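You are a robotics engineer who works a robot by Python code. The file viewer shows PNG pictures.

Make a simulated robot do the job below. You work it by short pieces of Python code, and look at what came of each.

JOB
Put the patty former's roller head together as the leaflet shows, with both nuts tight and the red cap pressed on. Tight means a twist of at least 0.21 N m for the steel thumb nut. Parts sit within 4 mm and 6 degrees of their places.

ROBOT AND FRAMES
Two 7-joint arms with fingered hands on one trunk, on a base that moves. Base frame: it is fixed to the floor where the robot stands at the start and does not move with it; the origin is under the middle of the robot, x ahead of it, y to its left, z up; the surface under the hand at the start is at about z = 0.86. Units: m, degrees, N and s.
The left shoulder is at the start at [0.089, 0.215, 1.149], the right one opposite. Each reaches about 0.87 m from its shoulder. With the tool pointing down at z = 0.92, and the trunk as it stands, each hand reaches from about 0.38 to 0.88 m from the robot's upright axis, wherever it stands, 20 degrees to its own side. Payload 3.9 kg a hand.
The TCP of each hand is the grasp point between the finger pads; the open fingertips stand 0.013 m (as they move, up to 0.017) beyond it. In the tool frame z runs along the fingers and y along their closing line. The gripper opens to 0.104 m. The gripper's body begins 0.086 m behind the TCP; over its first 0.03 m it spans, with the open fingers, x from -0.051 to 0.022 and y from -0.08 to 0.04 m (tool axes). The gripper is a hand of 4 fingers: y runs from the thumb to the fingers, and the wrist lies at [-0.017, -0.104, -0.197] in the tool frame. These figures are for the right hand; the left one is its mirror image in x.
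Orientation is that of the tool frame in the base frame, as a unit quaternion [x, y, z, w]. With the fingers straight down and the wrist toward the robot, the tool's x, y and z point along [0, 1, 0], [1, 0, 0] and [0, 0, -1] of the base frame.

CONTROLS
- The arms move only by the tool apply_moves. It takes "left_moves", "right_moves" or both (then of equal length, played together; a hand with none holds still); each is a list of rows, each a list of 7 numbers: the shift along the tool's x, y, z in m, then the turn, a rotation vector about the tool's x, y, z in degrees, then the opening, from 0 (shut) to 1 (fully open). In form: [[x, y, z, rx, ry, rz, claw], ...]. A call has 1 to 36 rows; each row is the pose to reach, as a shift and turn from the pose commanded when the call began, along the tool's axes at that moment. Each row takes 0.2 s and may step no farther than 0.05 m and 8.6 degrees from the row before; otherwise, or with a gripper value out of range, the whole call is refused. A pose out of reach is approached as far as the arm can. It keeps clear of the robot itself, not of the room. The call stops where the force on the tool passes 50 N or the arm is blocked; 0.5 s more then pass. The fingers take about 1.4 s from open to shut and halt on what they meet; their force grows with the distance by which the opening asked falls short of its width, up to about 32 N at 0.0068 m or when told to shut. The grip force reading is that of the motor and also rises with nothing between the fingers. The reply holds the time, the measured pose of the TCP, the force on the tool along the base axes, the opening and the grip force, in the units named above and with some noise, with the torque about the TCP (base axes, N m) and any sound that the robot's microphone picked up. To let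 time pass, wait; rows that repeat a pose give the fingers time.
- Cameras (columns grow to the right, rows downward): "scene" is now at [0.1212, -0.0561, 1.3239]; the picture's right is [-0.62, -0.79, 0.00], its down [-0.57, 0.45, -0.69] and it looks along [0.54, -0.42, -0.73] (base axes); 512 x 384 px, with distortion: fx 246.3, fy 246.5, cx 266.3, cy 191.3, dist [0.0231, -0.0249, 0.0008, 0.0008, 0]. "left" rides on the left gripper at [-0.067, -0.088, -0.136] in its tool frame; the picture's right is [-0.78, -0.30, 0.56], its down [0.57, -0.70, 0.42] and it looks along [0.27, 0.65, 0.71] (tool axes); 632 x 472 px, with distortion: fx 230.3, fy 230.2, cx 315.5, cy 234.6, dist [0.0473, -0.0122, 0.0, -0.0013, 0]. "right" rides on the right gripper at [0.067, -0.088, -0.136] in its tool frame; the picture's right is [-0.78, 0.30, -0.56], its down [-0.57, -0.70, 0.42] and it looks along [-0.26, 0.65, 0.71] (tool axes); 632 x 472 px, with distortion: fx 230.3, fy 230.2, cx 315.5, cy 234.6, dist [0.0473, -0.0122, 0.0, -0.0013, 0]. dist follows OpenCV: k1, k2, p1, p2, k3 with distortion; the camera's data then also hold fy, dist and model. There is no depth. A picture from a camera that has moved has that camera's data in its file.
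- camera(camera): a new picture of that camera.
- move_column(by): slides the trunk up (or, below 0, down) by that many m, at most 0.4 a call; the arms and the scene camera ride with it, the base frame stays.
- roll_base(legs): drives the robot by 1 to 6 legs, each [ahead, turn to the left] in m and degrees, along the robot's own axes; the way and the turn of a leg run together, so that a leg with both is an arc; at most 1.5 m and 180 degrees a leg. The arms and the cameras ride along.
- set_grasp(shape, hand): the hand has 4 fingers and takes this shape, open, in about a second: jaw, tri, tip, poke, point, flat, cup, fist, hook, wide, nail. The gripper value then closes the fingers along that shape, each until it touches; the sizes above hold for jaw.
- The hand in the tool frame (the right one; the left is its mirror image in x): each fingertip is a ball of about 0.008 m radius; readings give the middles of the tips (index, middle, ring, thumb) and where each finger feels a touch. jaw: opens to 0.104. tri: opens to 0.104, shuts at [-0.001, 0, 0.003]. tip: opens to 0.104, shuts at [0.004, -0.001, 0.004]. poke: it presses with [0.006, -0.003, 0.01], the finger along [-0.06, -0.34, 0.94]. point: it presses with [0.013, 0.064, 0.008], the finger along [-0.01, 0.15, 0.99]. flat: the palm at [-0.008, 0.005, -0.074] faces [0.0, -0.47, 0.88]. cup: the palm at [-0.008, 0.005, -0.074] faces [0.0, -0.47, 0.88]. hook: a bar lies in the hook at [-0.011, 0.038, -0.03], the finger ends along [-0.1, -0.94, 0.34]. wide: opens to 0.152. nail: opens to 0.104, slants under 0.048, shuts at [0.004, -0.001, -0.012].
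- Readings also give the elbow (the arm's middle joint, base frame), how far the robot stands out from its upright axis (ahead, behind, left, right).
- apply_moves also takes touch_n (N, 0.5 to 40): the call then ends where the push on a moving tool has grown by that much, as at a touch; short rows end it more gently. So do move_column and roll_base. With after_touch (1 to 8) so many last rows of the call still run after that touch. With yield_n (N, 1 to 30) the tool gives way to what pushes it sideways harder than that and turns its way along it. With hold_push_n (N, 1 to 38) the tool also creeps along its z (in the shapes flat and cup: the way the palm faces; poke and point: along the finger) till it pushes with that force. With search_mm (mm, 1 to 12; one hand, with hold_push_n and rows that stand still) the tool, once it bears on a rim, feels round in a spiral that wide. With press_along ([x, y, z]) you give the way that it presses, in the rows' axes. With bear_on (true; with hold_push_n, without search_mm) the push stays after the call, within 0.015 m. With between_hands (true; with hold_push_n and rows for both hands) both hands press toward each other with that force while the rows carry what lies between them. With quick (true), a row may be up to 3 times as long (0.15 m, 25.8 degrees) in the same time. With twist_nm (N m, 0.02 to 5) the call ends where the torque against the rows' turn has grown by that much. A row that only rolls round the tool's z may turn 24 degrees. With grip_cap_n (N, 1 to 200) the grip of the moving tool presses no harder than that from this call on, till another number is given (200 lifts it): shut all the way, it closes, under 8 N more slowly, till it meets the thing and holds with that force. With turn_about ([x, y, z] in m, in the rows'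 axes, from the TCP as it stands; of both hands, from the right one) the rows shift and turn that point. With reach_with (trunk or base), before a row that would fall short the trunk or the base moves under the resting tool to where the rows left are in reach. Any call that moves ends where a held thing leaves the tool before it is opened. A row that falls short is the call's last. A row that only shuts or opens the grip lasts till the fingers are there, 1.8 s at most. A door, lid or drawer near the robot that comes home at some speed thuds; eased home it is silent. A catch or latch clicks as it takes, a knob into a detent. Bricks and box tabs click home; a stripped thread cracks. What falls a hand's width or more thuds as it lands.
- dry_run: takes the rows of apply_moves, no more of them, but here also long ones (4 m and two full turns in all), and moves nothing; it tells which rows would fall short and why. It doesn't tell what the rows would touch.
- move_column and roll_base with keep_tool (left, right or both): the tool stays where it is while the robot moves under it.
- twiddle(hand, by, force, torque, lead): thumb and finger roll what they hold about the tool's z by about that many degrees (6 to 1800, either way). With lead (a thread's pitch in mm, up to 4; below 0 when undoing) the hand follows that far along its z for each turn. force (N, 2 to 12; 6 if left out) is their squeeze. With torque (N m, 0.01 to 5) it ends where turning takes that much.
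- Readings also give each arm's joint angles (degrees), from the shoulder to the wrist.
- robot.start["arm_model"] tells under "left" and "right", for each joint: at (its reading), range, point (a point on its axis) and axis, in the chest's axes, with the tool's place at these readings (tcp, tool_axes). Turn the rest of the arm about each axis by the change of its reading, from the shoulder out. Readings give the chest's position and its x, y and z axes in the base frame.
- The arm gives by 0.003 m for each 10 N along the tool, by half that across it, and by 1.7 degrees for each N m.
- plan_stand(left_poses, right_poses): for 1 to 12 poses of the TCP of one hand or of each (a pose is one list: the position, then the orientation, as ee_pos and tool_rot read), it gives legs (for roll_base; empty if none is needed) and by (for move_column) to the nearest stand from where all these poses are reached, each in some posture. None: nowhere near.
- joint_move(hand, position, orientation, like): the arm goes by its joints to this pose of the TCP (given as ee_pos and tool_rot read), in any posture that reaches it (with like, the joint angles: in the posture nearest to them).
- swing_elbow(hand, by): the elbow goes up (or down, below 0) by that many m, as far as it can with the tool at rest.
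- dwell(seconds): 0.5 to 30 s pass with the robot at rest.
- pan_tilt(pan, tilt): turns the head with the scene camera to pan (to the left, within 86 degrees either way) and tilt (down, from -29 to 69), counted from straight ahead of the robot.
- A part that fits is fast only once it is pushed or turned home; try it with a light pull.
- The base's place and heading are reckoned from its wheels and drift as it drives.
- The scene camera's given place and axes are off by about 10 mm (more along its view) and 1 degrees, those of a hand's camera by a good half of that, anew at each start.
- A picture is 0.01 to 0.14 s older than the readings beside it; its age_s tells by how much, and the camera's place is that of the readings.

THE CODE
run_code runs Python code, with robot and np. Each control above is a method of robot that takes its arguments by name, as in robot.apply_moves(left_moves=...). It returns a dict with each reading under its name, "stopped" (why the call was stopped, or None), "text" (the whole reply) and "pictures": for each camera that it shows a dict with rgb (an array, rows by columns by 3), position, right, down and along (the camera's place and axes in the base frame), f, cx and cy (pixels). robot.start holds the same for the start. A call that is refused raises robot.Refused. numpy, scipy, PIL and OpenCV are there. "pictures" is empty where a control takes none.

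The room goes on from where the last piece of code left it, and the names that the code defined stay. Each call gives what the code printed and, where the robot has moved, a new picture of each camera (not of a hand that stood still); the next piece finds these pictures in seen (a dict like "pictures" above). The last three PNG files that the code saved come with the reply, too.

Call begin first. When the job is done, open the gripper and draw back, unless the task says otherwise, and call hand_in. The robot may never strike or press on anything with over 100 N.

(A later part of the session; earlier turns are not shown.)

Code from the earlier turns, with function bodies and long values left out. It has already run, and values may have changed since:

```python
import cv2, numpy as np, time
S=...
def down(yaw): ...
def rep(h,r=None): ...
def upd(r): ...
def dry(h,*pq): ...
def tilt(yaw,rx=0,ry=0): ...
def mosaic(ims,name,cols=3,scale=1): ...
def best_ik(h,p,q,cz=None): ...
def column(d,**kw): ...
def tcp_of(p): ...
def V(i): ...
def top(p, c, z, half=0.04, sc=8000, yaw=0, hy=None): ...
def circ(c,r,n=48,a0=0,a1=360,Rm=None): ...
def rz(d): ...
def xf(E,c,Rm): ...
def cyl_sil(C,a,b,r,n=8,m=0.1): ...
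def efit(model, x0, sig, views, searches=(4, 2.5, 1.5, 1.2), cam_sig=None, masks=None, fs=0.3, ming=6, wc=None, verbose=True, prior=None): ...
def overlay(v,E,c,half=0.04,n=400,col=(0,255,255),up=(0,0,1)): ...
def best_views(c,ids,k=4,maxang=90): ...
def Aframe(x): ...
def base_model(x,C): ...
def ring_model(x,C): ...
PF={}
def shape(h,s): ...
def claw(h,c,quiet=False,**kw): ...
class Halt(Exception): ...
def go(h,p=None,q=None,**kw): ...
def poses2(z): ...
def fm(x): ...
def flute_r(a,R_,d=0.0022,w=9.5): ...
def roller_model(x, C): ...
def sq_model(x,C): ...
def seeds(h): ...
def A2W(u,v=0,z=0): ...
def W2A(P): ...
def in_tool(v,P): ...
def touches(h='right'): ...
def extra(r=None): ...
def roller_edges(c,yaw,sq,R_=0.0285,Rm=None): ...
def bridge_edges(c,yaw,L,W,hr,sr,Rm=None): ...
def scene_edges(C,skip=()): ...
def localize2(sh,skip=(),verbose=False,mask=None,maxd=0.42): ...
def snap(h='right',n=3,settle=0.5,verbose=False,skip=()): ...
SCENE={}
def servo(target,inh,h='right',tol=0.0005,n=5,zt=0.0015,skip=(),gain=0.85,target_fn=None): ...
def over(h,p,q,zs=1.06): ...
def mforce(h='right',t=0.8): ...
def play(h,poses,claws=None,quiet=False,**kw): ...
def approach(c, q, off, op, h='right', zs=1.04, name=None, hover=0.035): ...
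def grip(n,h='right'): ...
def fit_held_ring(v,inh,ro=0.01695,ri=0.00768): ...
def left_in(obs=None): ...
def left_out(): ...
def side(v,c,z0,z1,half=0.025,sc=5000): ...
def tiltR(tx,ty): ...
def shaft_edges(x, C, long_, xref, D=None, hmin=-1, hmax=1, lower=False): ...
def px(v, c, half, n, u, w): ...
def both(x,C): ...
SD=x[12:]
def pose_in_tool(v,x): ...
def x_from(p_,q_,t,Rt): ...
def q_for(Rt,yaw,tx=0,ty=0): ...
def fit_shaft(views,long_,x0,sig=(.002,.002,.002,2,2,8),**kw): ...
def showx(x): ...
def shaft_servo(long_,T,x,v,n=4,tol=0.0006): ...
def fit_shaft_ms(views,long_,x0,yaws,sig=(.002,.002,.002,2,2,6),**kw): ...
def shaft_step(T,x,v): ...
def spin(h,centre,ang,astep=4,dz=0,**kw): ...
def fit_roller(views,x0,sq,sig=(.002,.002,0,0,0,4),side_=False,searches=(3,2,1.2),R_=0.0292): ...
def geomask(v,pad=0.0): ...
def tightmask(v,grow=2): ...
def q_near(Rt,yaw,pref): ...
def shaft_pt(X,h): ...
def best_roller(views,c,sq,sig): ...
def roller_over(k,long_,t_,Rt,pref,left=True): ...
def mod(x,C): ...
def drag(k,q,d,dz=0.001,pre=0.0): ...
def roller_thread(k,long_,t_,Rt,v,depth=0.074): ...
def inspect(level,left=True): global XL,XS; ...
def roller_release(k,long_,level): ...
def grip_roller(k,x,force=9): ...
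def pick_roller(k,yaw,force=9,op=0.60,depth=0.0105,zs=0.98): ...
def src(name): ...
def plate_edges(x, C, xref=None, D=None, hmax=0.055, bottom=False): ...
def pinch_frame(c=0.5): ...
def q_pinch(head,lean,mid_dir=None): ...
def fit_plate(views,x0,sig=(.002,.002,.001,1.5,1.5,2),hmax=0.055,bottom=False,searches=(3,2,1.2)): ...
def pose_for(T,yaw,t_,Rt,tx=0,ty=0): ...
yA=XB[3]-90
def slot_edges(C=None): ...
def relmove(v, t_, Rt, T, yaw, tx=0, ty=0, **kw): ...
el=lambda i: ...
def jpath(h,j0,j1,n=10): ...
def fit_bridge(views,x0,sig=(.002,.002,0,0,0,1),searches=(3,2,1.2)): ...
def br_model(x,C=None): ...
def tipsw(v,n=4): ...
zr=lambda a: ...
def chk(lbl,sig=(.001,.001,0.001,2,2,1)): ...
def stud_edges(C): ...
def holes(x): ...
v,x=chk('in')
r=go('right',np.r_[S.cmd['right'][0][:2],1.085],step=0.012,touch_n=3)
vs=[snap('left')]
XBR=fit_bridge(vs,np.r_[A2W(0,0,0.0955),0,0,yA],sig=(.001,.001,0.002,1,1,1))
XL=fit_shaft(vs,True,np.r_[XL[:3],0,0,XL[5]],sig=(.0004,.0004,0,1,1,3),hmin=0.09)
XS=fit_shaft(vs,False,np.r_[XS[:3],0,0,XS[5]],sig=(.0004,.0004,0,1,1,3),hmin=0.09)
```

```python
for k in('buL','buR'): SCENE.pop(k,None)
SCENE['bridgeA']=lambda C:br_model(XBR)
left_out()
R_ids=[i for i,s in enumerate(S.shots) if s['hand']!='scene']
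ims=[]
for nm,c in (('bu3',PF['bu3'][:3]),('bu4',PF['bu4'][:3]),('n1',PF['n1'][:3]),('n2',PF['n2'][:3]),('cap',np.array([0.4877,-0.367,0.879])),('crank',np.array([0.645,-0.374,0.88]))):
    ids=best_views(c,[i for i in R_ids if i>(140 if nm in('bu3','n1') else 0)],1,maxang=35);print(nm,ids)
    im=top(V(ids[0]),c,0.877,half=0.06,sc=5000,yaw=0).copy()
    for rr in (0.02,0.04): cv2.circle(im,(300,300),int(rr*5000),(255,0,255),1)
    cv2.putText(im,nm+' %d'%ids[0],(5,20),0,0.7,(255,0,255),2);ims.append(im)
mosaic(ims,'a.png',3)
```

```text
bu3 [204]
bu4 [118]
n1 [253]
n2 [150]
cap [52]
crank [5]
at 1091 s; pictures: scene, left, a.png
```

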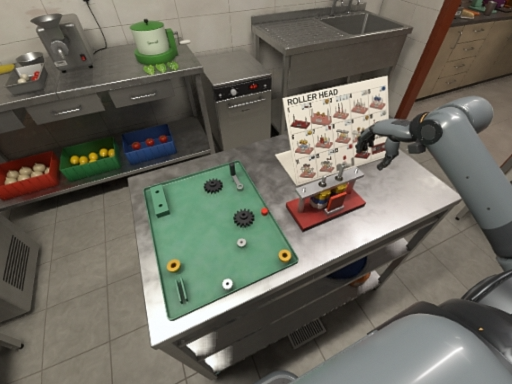

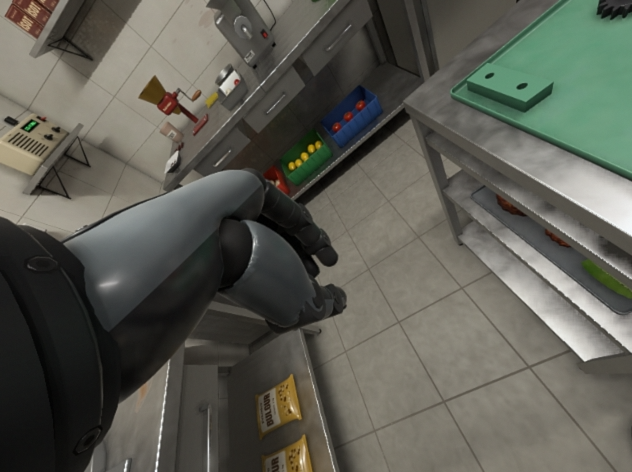

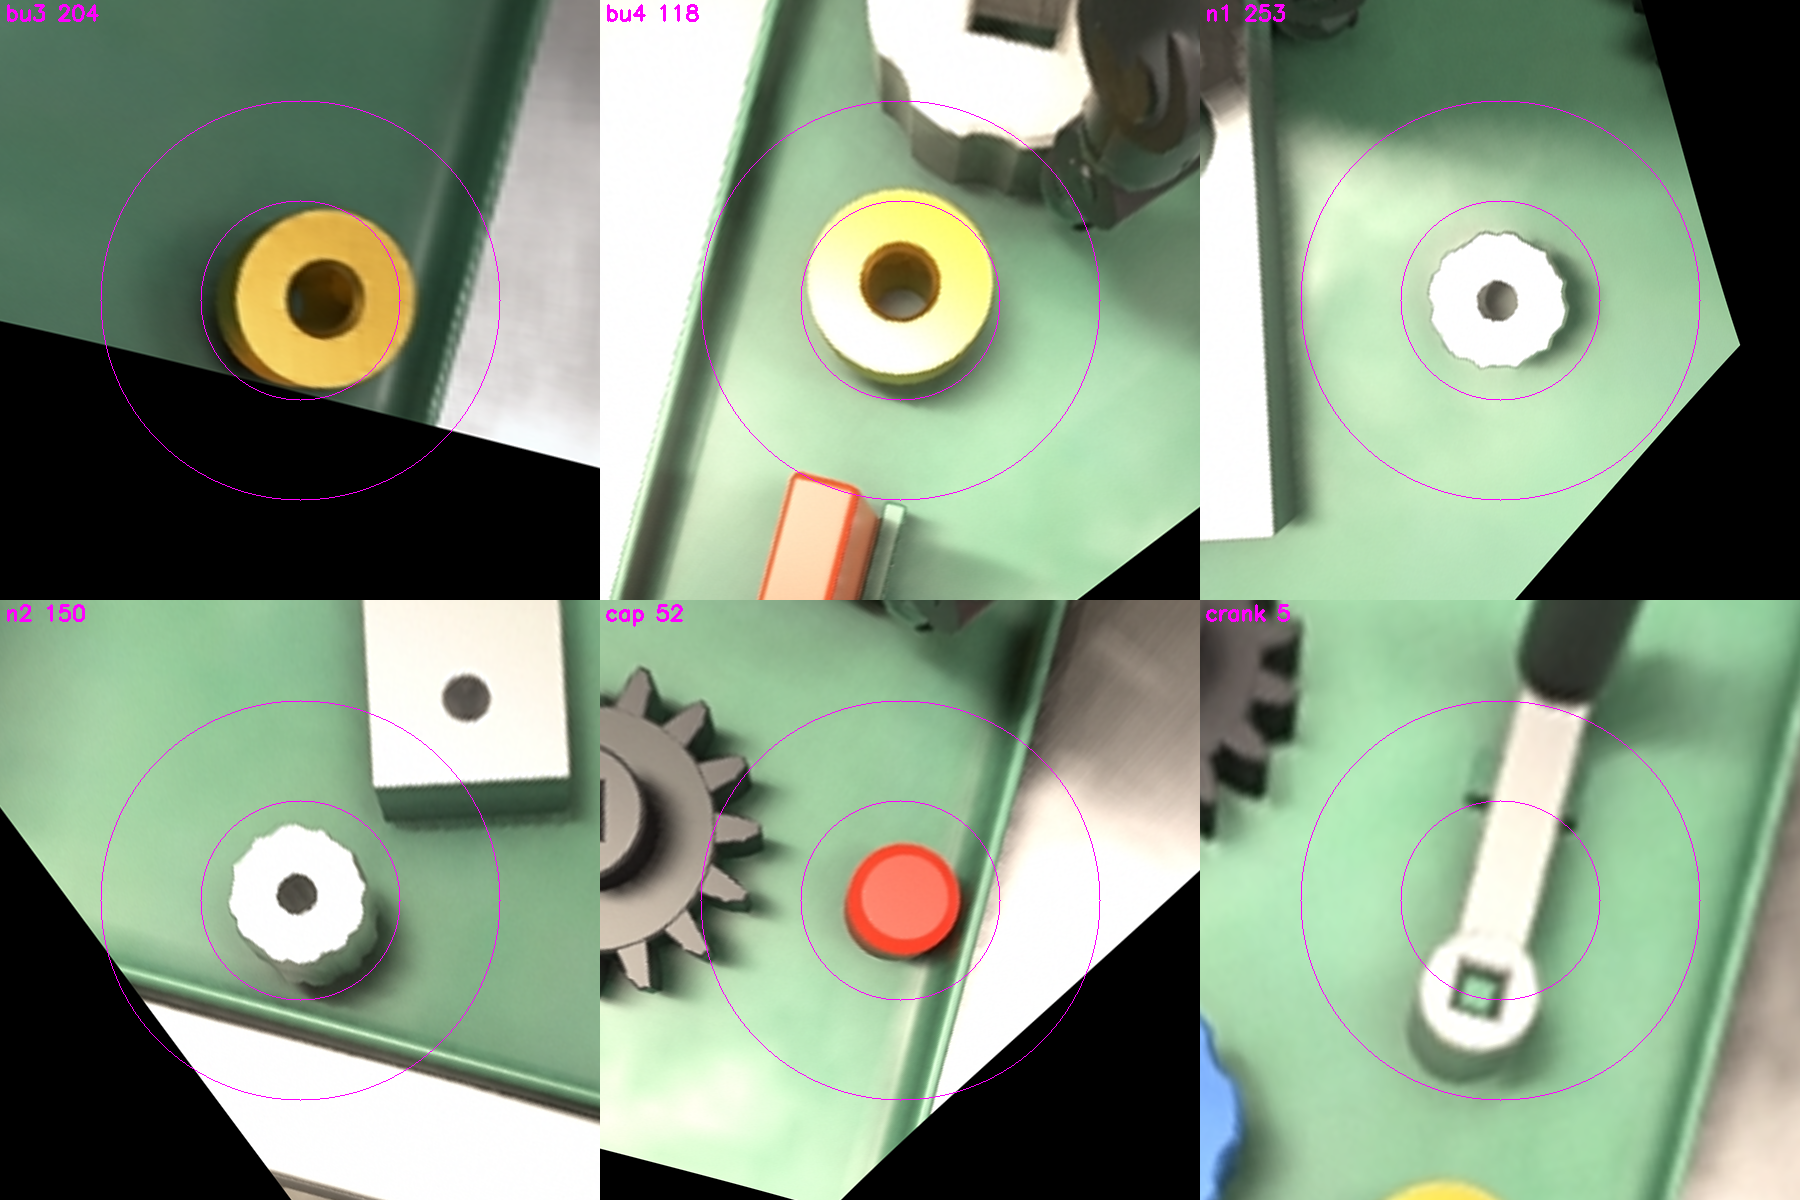

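```python
def elbow_ok(h='right'):
    j=S.last[h+'_joint angles'];print('j',j,'elbow',S.last[h+'_elbow'])
def pick_bush(k,yaw,off=(-0.0018,-0.001,0.0)):
    c=PF[k][:3].copy();c[2]=0.8869
    v=approach(c,down(yaw),np.array(off),0.40,name=k,zs=0.98);elbow_ok()
    x,inh=fit_held_ring(v,in_tool(v,c));print('before',x,inh*1000)
    grip(10)
    v=snap(settle=0);x,inh=fit_held_ring(v,inh);print('held',x,inh*1000)
    im=overlay(v,ring_model(x,None),x[:3],0.04,450)
    go('right',S.cmd['right'][0]+[0,0,0.015],step=0.005)
    v=snap(settle=1);x,inh=fit_held_ring(v,inh);print('lifted',x,inh*1000,S.last['right_mean force'])
    mosaic([im,overlay(v,ring_model(x,None),x[:3],0.04,450)],'a.png',2)
    return inh
shape('right','tri');claw('right',0.40,quiet=True)
go('right',A2W(-0.02,-0.04,0.22),down(-15))
go('right',[0.48,-0.2,1.03],down(0));elbow_ok()
inh=pick_bush('bu4',12)
```

```text
j [26.4, 38.1, -42.6, 125.9, 21.3, -85.5, 47.6] elbow [0.1154, -0.42, 1.1023]
  servo err [-1.53 -0.27  1.33]
  servo err [-0.14  0.18 -0.25]
  servo err [ 1.22 -0.55 -0.62]
  servo err [ 0.04 -1.28  0.01]
  servo err [-0.09  0.51  0.4 ]
j [30.2, 21.5, -64.3, 100.2, 8.2, -66.3, 50.7] elbow [0.1562, -0.3407, 1.07]
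fit n [33] med 0.06 in 0.97
before [ 0.4993 -0.0586  0.8869  0.017   0.0077] [-1.7668 -1.7851 -0.404 ]
grip w 0.0265 g 6.6 F [0.29, 0.06, -0.23] touch [[0.0047, 0.0155, 0.0039], [-0.0076, 0.0143, 0.0034], None, [-0.0006, -0.0159, 0.0037]] tips [[0.0094, 0.0197, 0.0038], [-0.011, 0.0198, 0.0037], [-0.0298, -0.0056, -0.0634], [-0.0003, -0.022, 0.0027]]
fit n [21] med 0.08 in 1.00
held [ 0.5014 -0.0583  0.8867  0.017   0.0077] [-1.8116  0.0773 -0.4004]
fit n [22] med 0.08 in 1.00
lifted [ 0.5019 -0.059   0.9018  0.0169  0.0077] [-2.2784  0.3224 -0.4004] [0.0, -0.17, -0.92]
at 1112 s; pictures: scene, right, a.png
```

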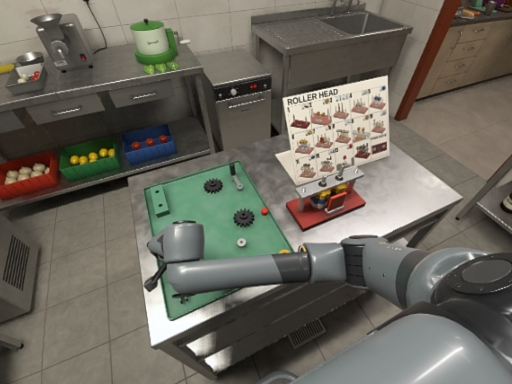

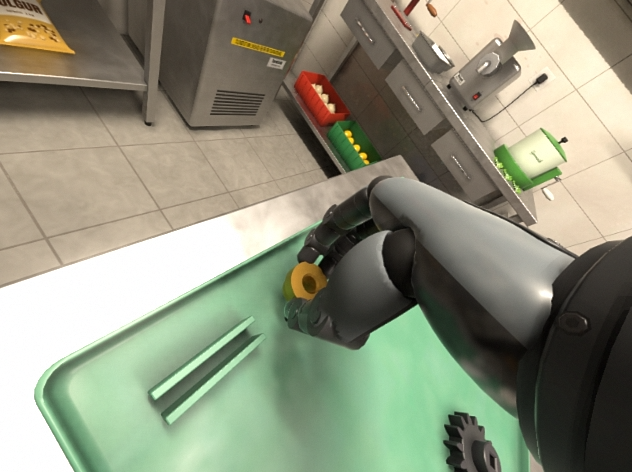

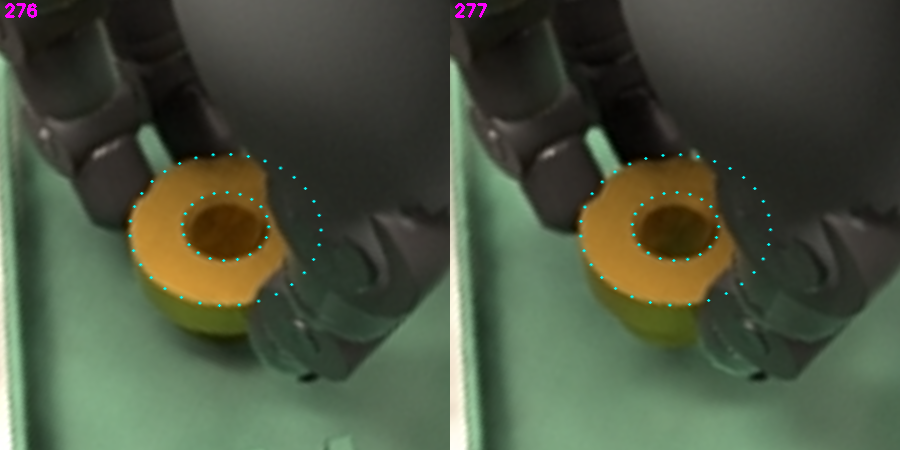

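```python
def bush_model(x,C,side_=True):
    Rm=tiltR(x[3],x[4]);Cl=Rm.T@(C-x[:3]);a=np.degrees(np.arctan2(Cl[1],Cl[0]));el=np.degrees(np.arctan2(Cl[2],np.linalg.norm(Cl[:2])))
    E=[circ([0,0,0],0.01695,32),circ([0,0,0],0.00768,20)]
    if side_ and el<50: E+=[circ([0,0,-0.0095],0.0169,12,a-70,a+70),cyl_sil(Cl,[0,0,0],[0,0,-0.01],0.017,3,0.25)]
    if side_ and el<30: E+=[cyl_sil(Cl,[0,0,-0.015],[0,0,-0.022],0.0118,4,0.1)]
    return xf(np.vstack(E),x[:3],Rm)
def carry_to(p,q,zs,step=0.018):
    w=A2W(-0.20,0.0,0);p0=S.cmd['right'][0]
    go('right',[p0[0],p0[1],max(p0[2],0.94)],step=0.012)
    go('right',[w[0],w[1],0.96],q,step=step,astep=5)
    go('right',[w[0],w[1],zs],step=step)
    go('right',[p[0],p[1],zs],step=step)
def bush_over(long_,inh,yaw):
    X=XL if long_ else XS;ht=SD[13] if long_ else SD[11];q=down(yaw)
    T=shaft_pt(X,ht+0.004+0.024);p=T-q.apply(inh)
    carry_to(p,q,max(p[2]+0.008,1.05));left_in()
    r=go('right',p,step=0.006,touch_n=3)
    if r['stopped']: raise Halt('touch')
    v=snap();x,inh=fit_held_ring(v,inh);print('inh',inh*1000)
    v,e=servo(T,inh,tol=0.0006,n=3)
    vl=snap('left',settle=0);p_,q_=tcp_of(v);x0=np.r_[p_+q_.apply(inh),0,0]
    x,_=efit(bush_model,x0,[.001,.001,.001,2,2],[v,vl],masks=[tightmask(v),tightmask(vl)],searches=(2.5,1.8,1.2))
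    print('held',W2A(x0[:3])*1000,'fit',showx(np.r_[x,0]),'bottom',W2A(shaft_pt(x,-0.024))*1000,'shaft top',W2A(shaft_pt(X,ht))*1000)
    mosaic([overlay(w,[bush_model(x,w['position']),shaft_edges(X,w['position'],long_,X,hmin=0.09)],x[:3]-[0,0,0.025],0.05,650) for w in (v,vl)],'a.png',2)
    return x,v,inh
x,v,inh=bush_over(True,inh,-8);elbow_ok()
```

```text
fit n [23] med 0.07 in 1.00
inh [-2.3058  0.037  -0.3992]
  servo err [ 0.68  1.16 -0.14]
  servo err [0.67 0.11 0.47]
  servo err [-0.87  0.29 -0.09]
fit n [23, 65] med 0.19 in 0.81
held [ 30.6276   0.5605 190.3879] fit uvz [ 30.73   0.87 189.71] lean(u,v) 0.66 0.71 yaw 14.9 bottom [ 30.455    0.5718 165.7151] shaft top [ 30.3725  -0.4551 162.2951]
j [-11.0, 71.5, 12.1, 115.7, 66.7, -62.5, 12.2] elbow [-0.0683, -0.4957, 1.2166]
at 1133 s; pictures: scene, right, left, a.png
```

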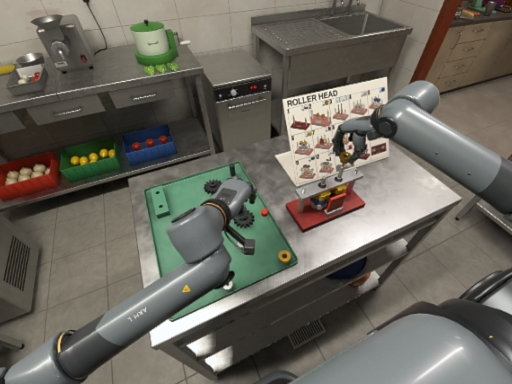

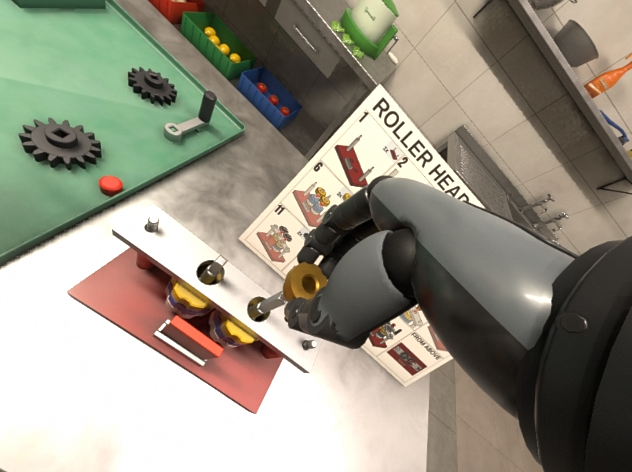

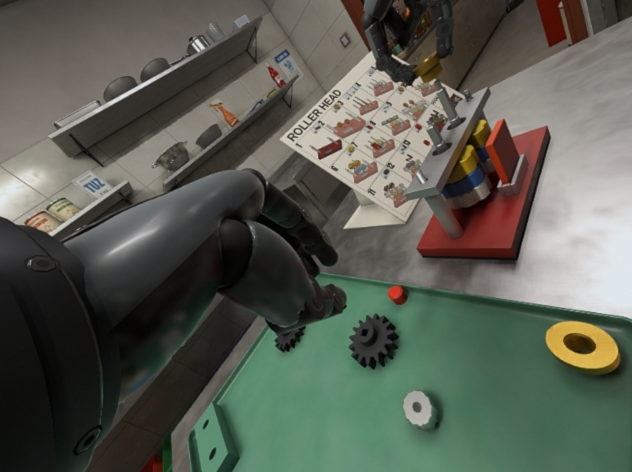

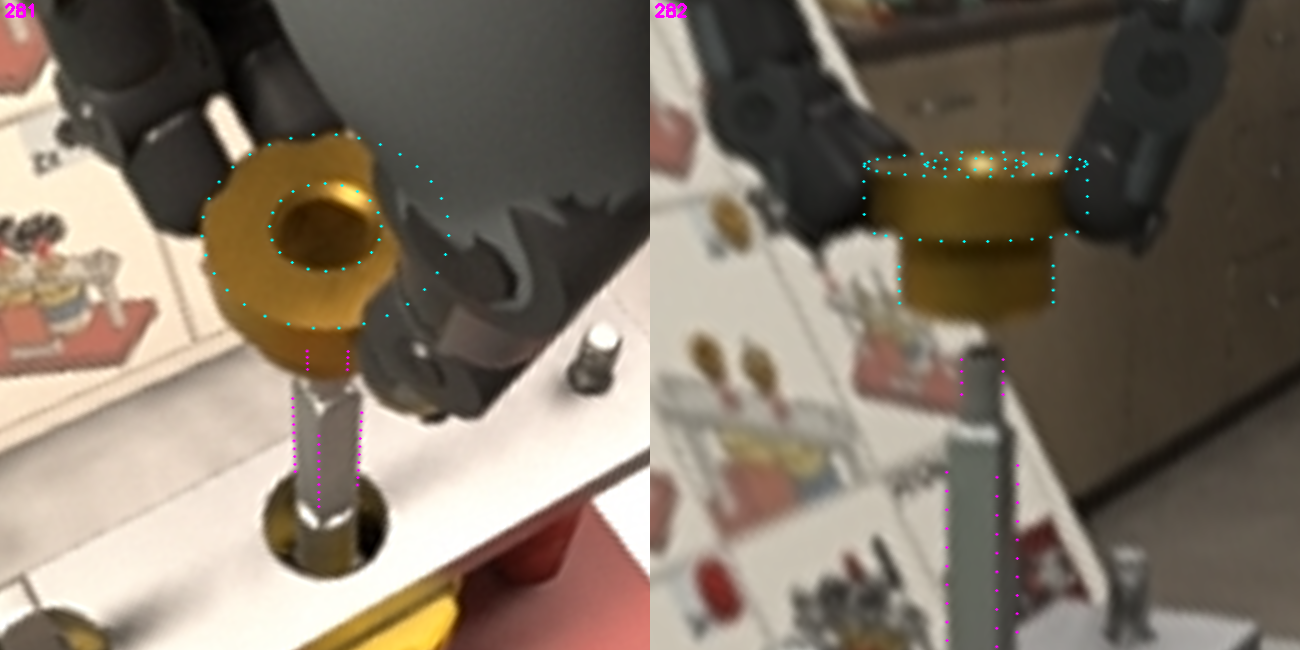

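```python
def bush_down(long_,x,v,inh):
    X=XL if long_ else XS;ht=SD[13] if long_ else SD[11]
    H=XBR[:3]+tiltR(XBR[3],XBR[4])@rz(XBR[5])@[0.03 if long_ else -0.03,0,0]
    e=shaft_pt(X,ht)-shaft_pt(x,-0.024);e[2]=-0.002
    r=go('right',S.cmd['right'][0]+e,step=0.003,ease=False)
    dz=H[2]+0.027-(x[2]-0.002)
    r=go('right',S.cmd['right'][0]+[0,0,dz],step=0.004,touch_n=2.5,ease=False);rep('right')
    if r['stopped']: raise Halt('touch on shaft')
    v,e=servo(H+[0,0,0.027],inh,tol=0.0006,n=3,zt=0.002)
    r=go('right',S.cmd['right'][0]+[0,0,-0.030],step=0.002,touch_n=2.5,ease=False);rep('right')
    v=snap();vl=snap('left',settle=0);p_,q_=tcp_of(v);x0=np.r_[p_+q_.apply(inh),0,0];print(W2A(x0[:3])*1000,S.last['right_mean force'],S.last.get('right_touch'))
    mosaic([overlay(w,[bush_model(x0,w['position'],False)],x0[:3],0.05,650) for w in (v,vl)],'a.png',2)
bush_down(True,x,v,inh)
```

```text
right t=1137.2 pos [ 0.3787 -0.5713  1.0038] yaw -8.1 z [-0.006 -0.002 -1.   ] F [0.3, -0.5, -0.2] T [0.0, -0.02, 0.01] w 0.0254 g 10.1 stop: None
  servo err [-0.11  0.48 -0.37]
right t=1140.2 pos [ 0.3785 -0.5705  0.9904] yaw -8.1 z [-0.004 -0.001 -1.   ] F [0.0, 0.2, -0.6] T [0.0, -0.01, 0.01] w 0.0254 g 10.1 stop: stopped in row 10 (right hand): the force on the tool changed by as much as was asked; the commanded pose now lies on the row's line, as far along as the tool got
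[ 29.9478  -1.2901 109.9384] [0.69, -0.14, -0.53] [[0.0054, 0.0167, 0.0039], [-0.0094, 0.015, 0.0048], None, [-0.0007, -0.0153, 0.0029]]
at 1141 s; pictures: scene, right, a.png
```

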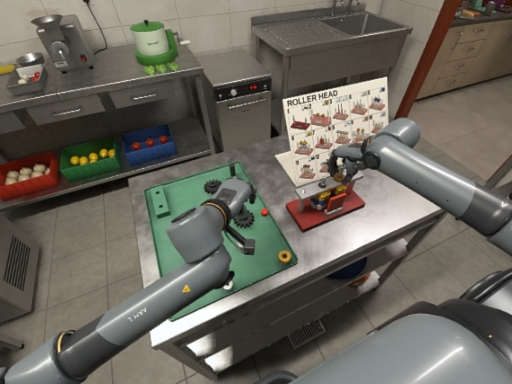

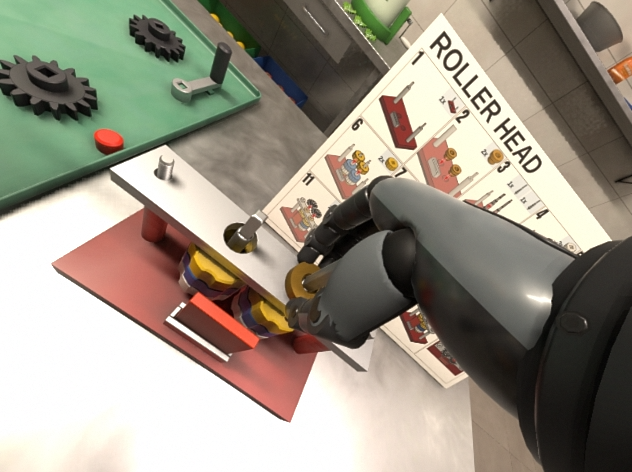

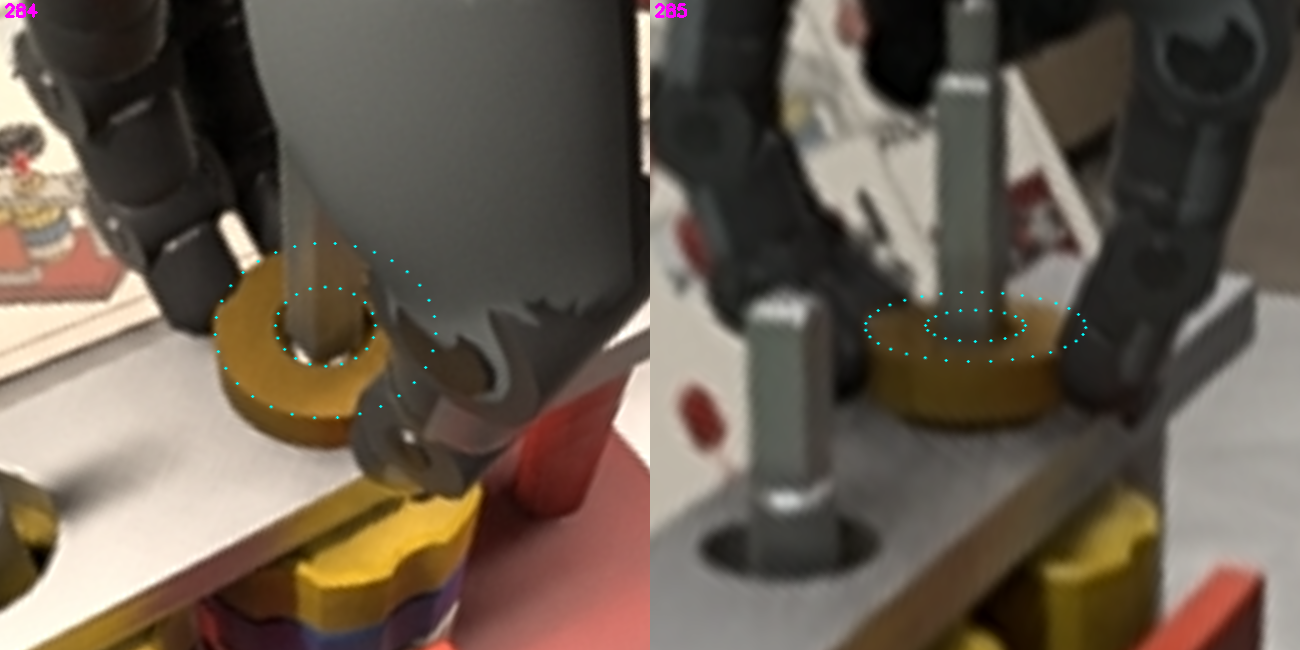

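```python
def bush_release(long_):
    claw('right',0.0,grip_cap_n=3,quiet=True);claw('right',0.40,quiet=True);print(extra()[1:])
    r=go('right',np.r_[S.cmd['right'][0][:2],1.075],step=0.012,touch_n=3)
    if r['stopped']: rep('right');raise Halt('touch going up')
    vs=[snap('left')]
    go('right',A2W(0.06,-0.04,0.205),tilt(-10,-5));vs.append(snap())
    x0=np.r_[A2W(0.03 if long_ else -0.03,-0.0005,0.1064),0,0]
    x,_=efit(lambda x,C:bush_model(x,C)[np.r_[0:32,52:len(bush_model(x0,C))]] if len(bush_model(x,C))==len(bush_model(x0,C)) else bush_model(x0,C)[np.r_[0:32,52:len(bush_model(x0,C))]],x0,[.001,.001,.002,0,0],vs,masks=[tightmask(w) for w in vs],searches=(3,2,1.2));print(W2A(x[:3])*1000)
    mosaic([overlay(w,bush_model(x,w['position']),A2W(0,0,0.11),0.07,700) for w in vs],'a.png',2)
    return x
BTR=bush_release(True)
```

```text
[]
fit n [50, 30] med 0.15 in 0.91
[ 30.3114  -1.0107 105.4601]
at 1149 s; pictures: scene, right, a.png
```

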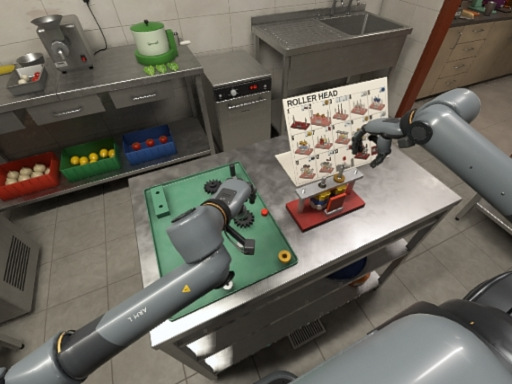

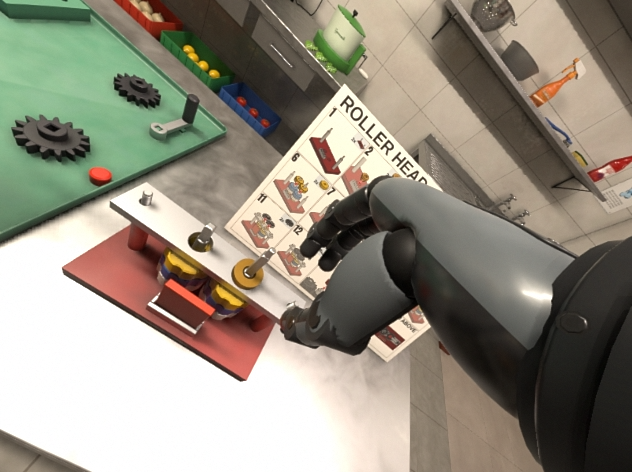

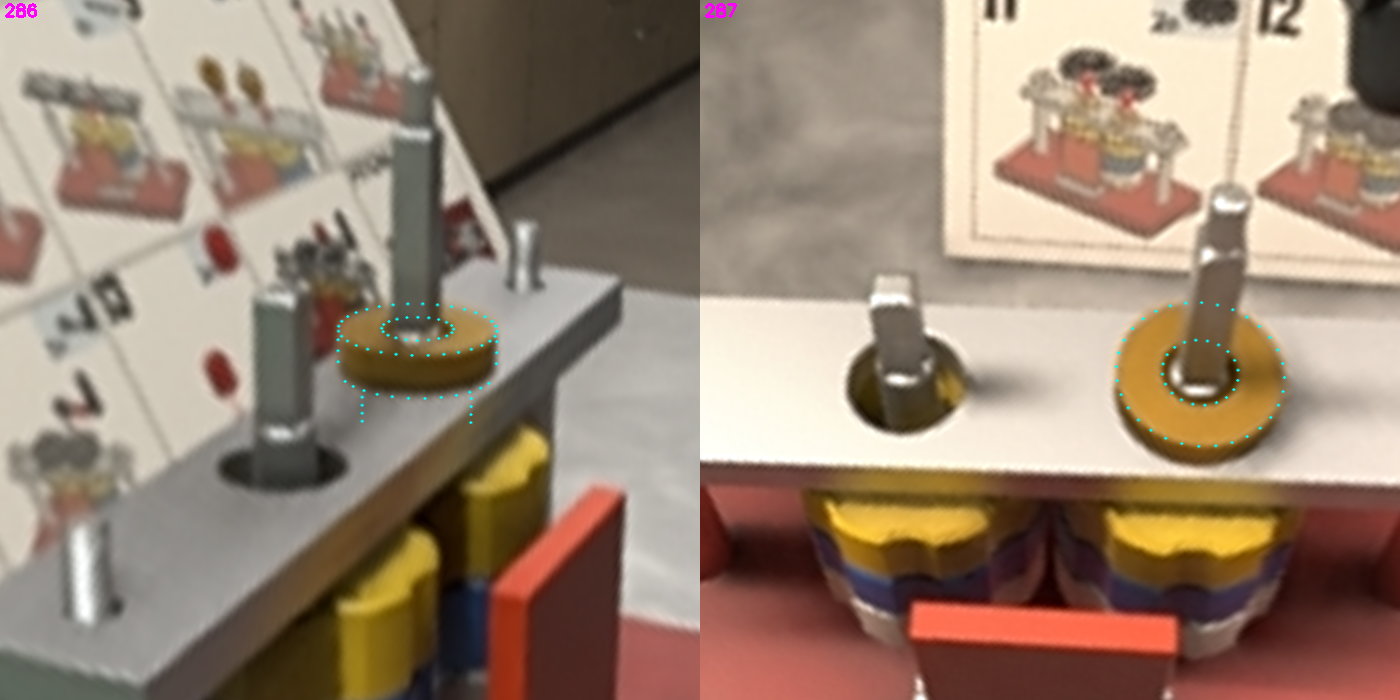

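```python
left_out()
go('right',A2W(-0.02,-0.04,0.22),down(-15))
column(1.36-S.last['chest position'][2])
for z in (0.887,0.98): print(best_ik('right',np.r_[PF['bu3'][:2],z],down(30)))
go('right',[0.38,-0.36,1.06],down(0));elbow_ok()
print(dry('right',(np.r_[PF['bu3'][:2],1.0],down(30)),(np.r_[PF['bu3'][:2],0.887],down(30)))[:300])
```

```text
chest [-0.0007, 0.0006, 1.3585] None
(array([ -0.9738,  70.9525, -49.1557, 122.4462,  32.2283, -27.6779,  15.1605]), 0.33432625078995193)
(array([-16.7709,  60.5744, -18.7376, 136.3987,  46.7055, -51.1681,  -2.4076]), 0.8041399594328894)
j [-8.2, 66.8, -15.2, 138.6, 36.1, -62.1, 37.3] elbow [-0.0585, -0.4871, 1.2345]
every row is in reach
right fingertips at the last pose, as now bent (base frame): [[0.346, -0.286, 0.883], [0.356, -0.303, 0.883], [0.334, -0.337, 0.942], [0.301, -0.323, 0.884]]
at 1160 s; pictures: scene, right, left
```

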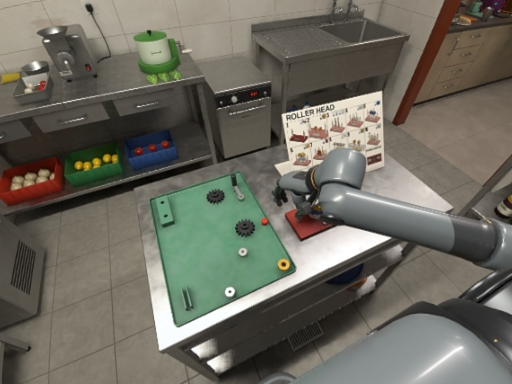

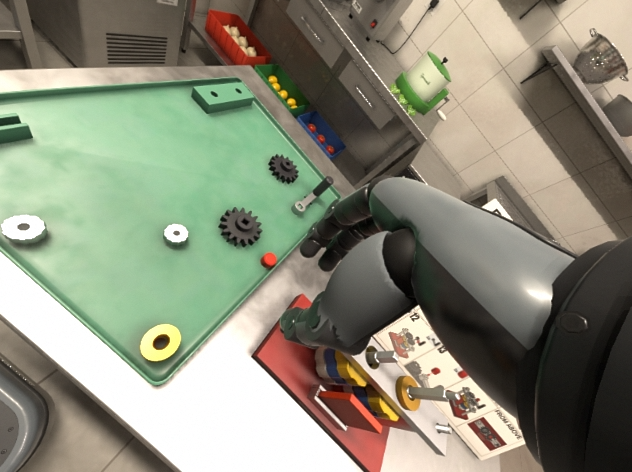

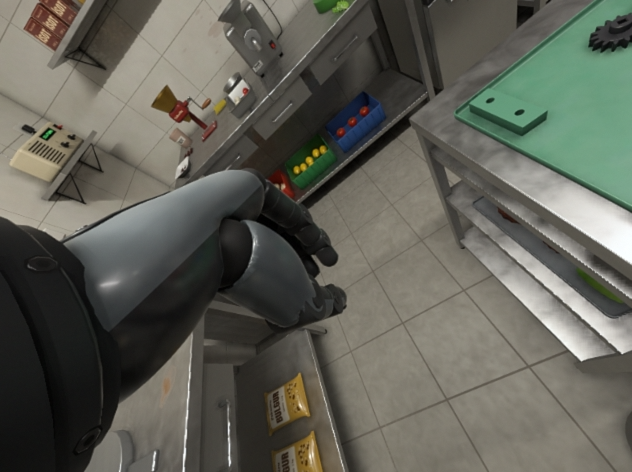

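```python
go('right',np.r_[PF['bu3'][:2]+[0.01,-0.02],0.98],down(30))
v=snap(skip=('bu3',))
x,_=efit(ring_model,[*PF['bu3'][:3],0.01695,0.00768],[.002,.002,0,.0002,.0002],[v],masks=[tightmask(v)],searches=(3,2,1.2));print(x,PF['bu3'])
PF['bu3'][:2]=x[:2]
inh=pick_bush('bu3',30,off=(-0.0018,-0.002,0.0))
```

```text
fit n [52] med 0.07 in 1.00
[ 0.3289 -0.3063  0.8869  0.0174  0.0073] [ 0.3285 -0.3068  0.8869  0.0174  0.0074]
  servo err [ 4.52  1.39 -0.47]
  servo err [-0.03  0.16  0.27]
  servo err [-0.42 -0.13 -0.65]
j [-9.9, 60.4, -36.0, 123.0, 38.3, -37.5, 0.7] elbow [-0.0703, -0.4643, 1.1995]
fit n [32] med 0.09 in 0.97
before [ 0.3285 -0.3066  0.8869  0.0171  0.0078] [-1.7659 -2.8613  0.6561]
grip w 0.0241 g 6.9 F [0.38, -0.15, 0.08] touch [[0.0086, 0.0117, 0.004], [-0.0083, 0.012, 0.0043], None, [0.0002, -0.0188, 0.003]] tips [[0.007, 0.0178, 0.0032], [-0.0106, 0.0159, 0.0038], [-0.0297, -0.0064, -0.0589], [-0.0004, -0.0251, 0.0026]]
fit n [22] med 0.07 in 1.00
held [ 0.3287 -0.3061  0.8867  0.0171  0.0078] [-1.5906 -2.249   0.6531]
fit n [21] med 0.08 in 1.00
lifted [ 0.3293 -0.3058  0.9011  0.0171  0.0078] [-1.3637 -2.1226  0.653 ] [-0.18, 0.01, -0.97]
at 1173 s; pictures: scene, right, a.png
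```

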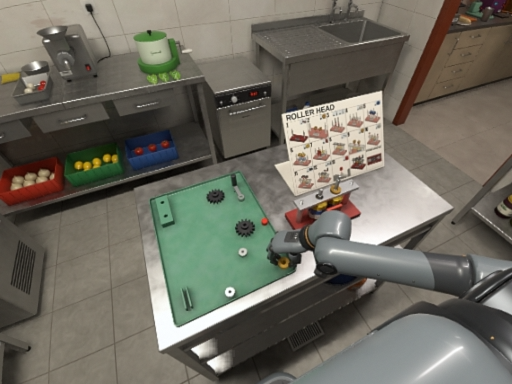

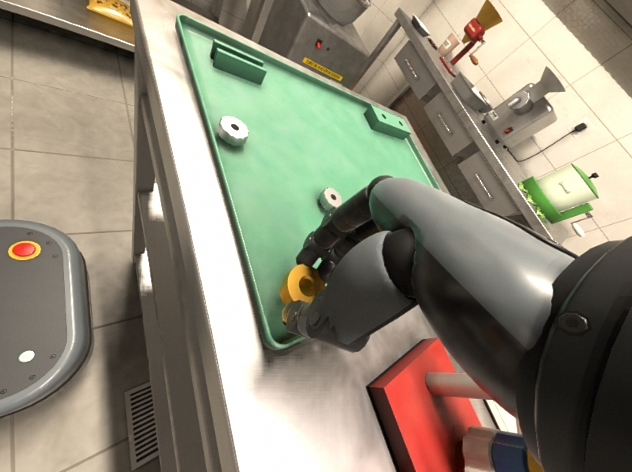

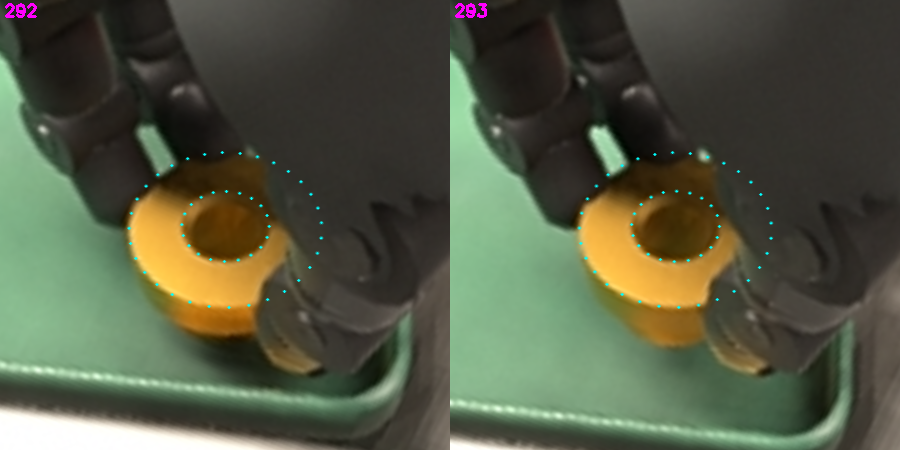

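```python
q=down(10);c=np.array([0.375,-0.275,0.8869])
go('right',c+[0,0,0.012]-q.apply(inh),q,step=0.012,astep=5)
r=go('right',S.cmd['right'][0]+[0,0,-0.015],step=0.002,touch_n=1.5,ease=False);rep('right')
claw('right',0.0,grip_cap_n=3,quiet=True);claw('right',0.40,quiet=True)
v=snap();p_,q_=tcp_of(v);x0=p_+q_.apply(inh);x0[2]=0.8869
x,_=efit(ring_model,[*x0,0.01695,0.00768],[.002,.002,0,.0002,.0002],[v],masks=[tightmask(v)],searches=(3,2,1.2));print(x)
v,e=servo(x[:3],np.array([-0.0016,0.0,-0.0015]),tol=0.001,n=4,zt=0.0007)
grip(10)
v=snap(settle=0);x,inh=fit_held_ring(v,in_tool(v,x[:3]));print('held',x,inh*1000)
go('right',S.cmd['right'][0]+[0,0,0.02],step=0.005)
x,v,inh=bush_over(False,inh,-15);elbow_ok()
```

```text
right t=1176.9 pos [ 0.3741 -0.2747  0.8889] yaw 9.8 z [-0.006 -0.    -1.   ] F [-0.4, 0.1, -0.9] T [0.01, 0.03, 0.01] w 0.0233 g 9.7 stop: stopped in row 8 (right hand): the force on the tool changed by as much as was asked; the commanded pose now lies on the row's line, as far along as the tool got
fit n [34] med 0.05 in 1.00
[ 0.3715 -0.2759  0.8869  0.017   0.0077]
  servo err [-2.79  0.09 -2.3 ]
  servo err [-0.79 -0.33 -0.15]
grip w 0.0244 g 10.2 F [0.47, -0.12, -0.01] touch [[0.0088, 0.0143, 0.0043], [-0.0079, 0.014, 0.0046], None, [0.0014, -0.0152, 0.002]] tips [[0.0091, 0.0203, 0.0035], [-0.0105, 0.0194, 0.0043], [-0.03, -0.0065, -0.0635], [-0.0004, -0.0223, 0.003]]
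fit n [22] med 0.05 in 0.95
held [ 0.3724 -0.2756  0.8869  0.017   0.0077] [-1.6851 -0.0777 -1.2682]
fit n [22] med 0.09 in 0.95
inh [-1.5008  0.1885 -1.2696]
  servo err [ 1.52 -0.21  1.75]
  servo err [ 0.73 -0.73 -0.69]
  servo err [ 0.45  0.93 -0.15]
fit n [22, 59] med 0.19 in 0.88
held [-28.6551  -1.32   160.9459] fit uvz [-28.52  -1.19 160.33] lean(u,v) 1.19 1.18 yaw 14.9 bottom [-29.0216  -1.6784 136.345 ] shaft top [-29.6496  -0.9958 132.7986]
j [-7.2, 46.7, 2.3, 119.0, 37.0, -69.5, 18.8] elbow [-0.0484, -0.4376, 1.1599]
at 1202 s; pictures: scene, right, left, a.png
```

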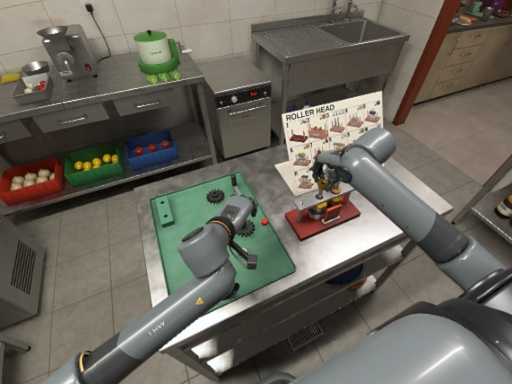

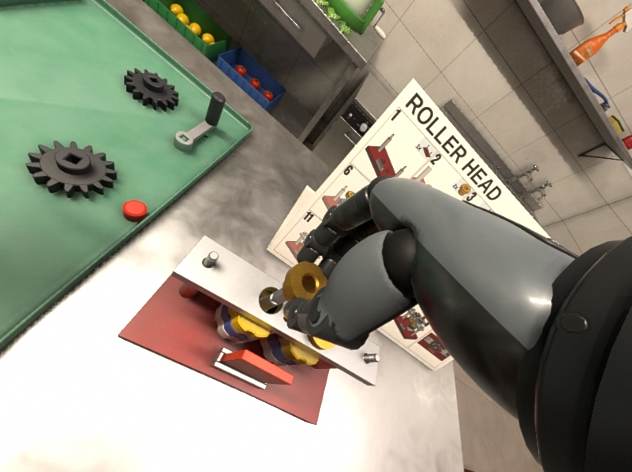

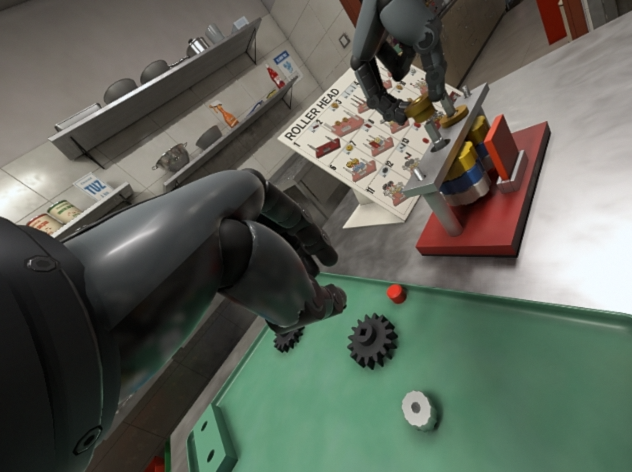

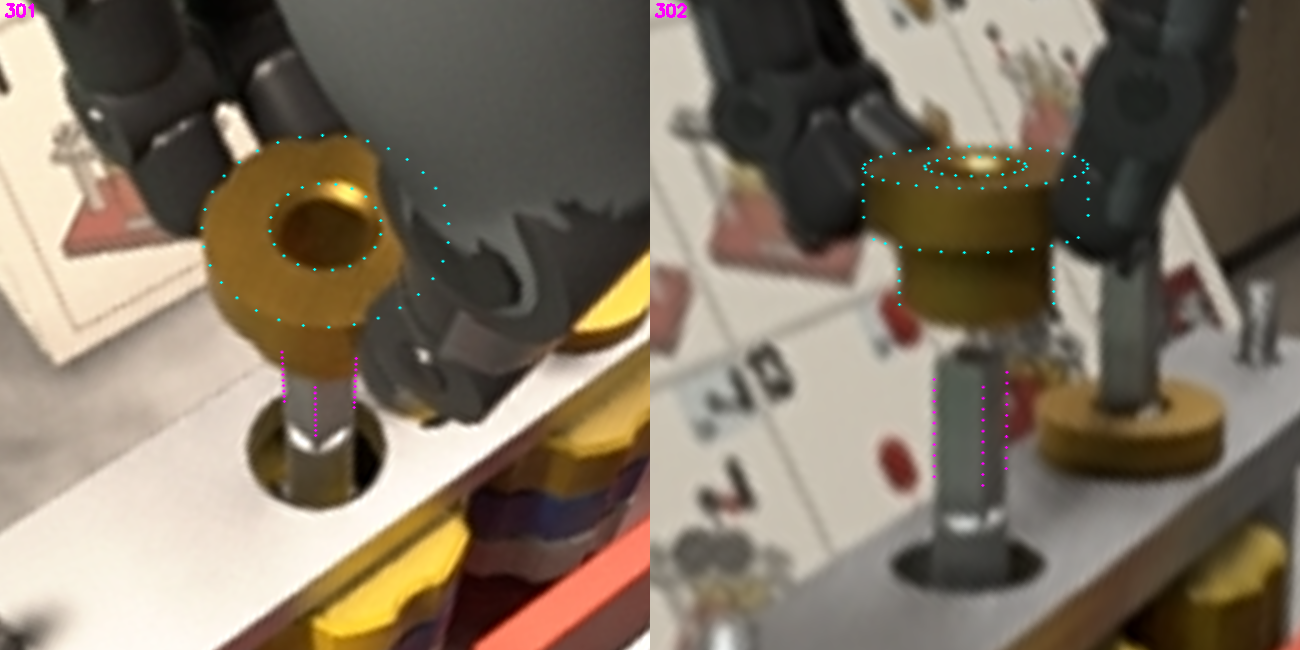

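```python
bush_down(False,x,v,inh)
```

```text
right t=1205.2 pos [ 0.3935 -0.5146  1.0024] yaw -15.3 z [-0.006 -0.002 -1.   ] F [0.2, -0.9, -0.5] T [0.0, 0.01, 0.01] w 0.0239 g 9.9 stop: None
  servo err [ 0.28  0.09 -0.36]
right t=1208.0 pos [ 0.3918 -0.5154  0.9899] yaw -15.3 z [-0.003 -0.002 -1.   ] F [0.2, 1.5, 0.6] T [-0.06, -0.03, -0.02] w 0.0244 g 10.8 stop: stopped in row 9 (right hand): the force on the tool changed by as much as was asked; the commanded pose now lies on the row's line, as far along as the tool got
[-28.9196  -0.8126 109.9813] [-0.31, 0.2, 0.57] [[0.0081, 0.0152, 0.0041], [-0.008, 0.0139, 0.0042], None, [0.0016, -0.0154, 0.0028]]
at 1208 s; pictures: scene, right, a.png
```

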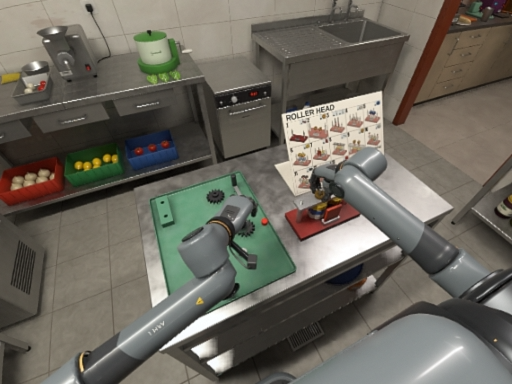

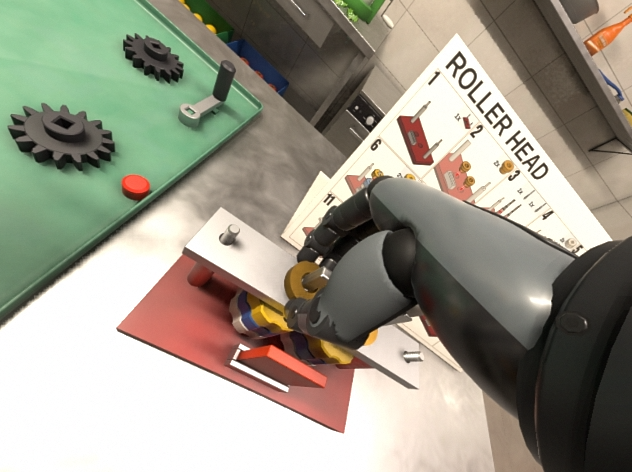

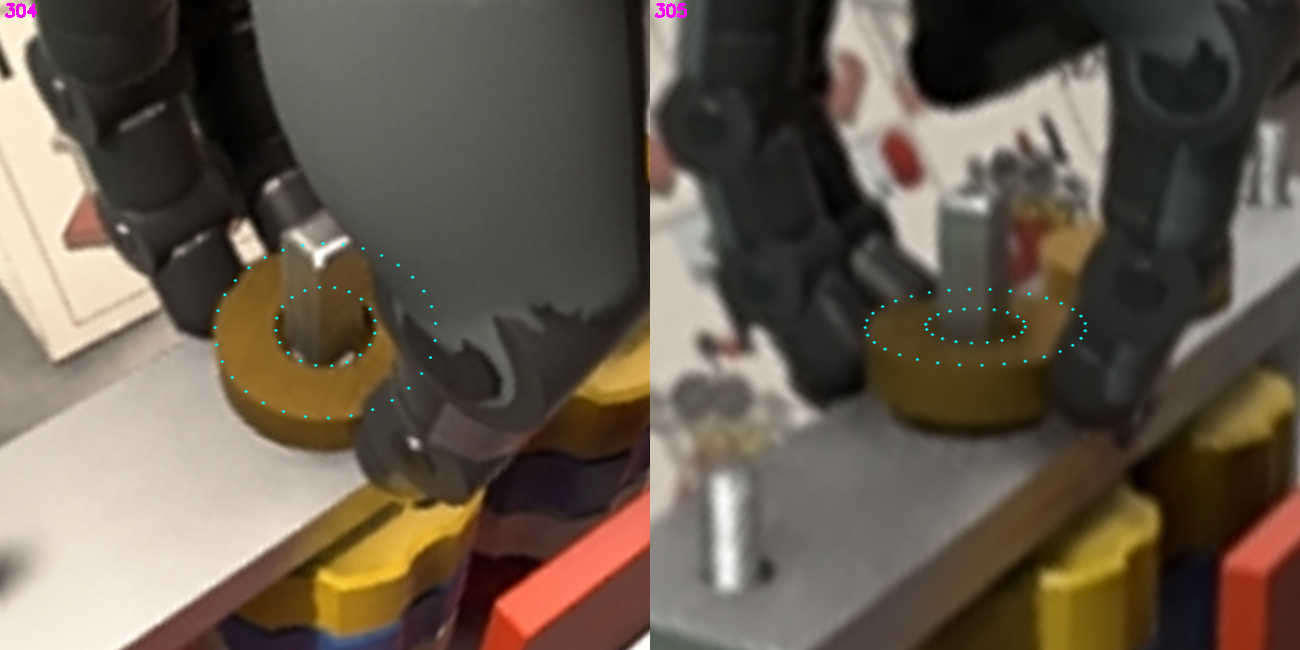

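```python
BTL=bush_release(False)
```

```text
[]
fit n [48, 31] med 0.14 in 0.87
[-29.6702  -1.1001 105.5918]
at 1217 s; pictures: scene, right, a.png
```

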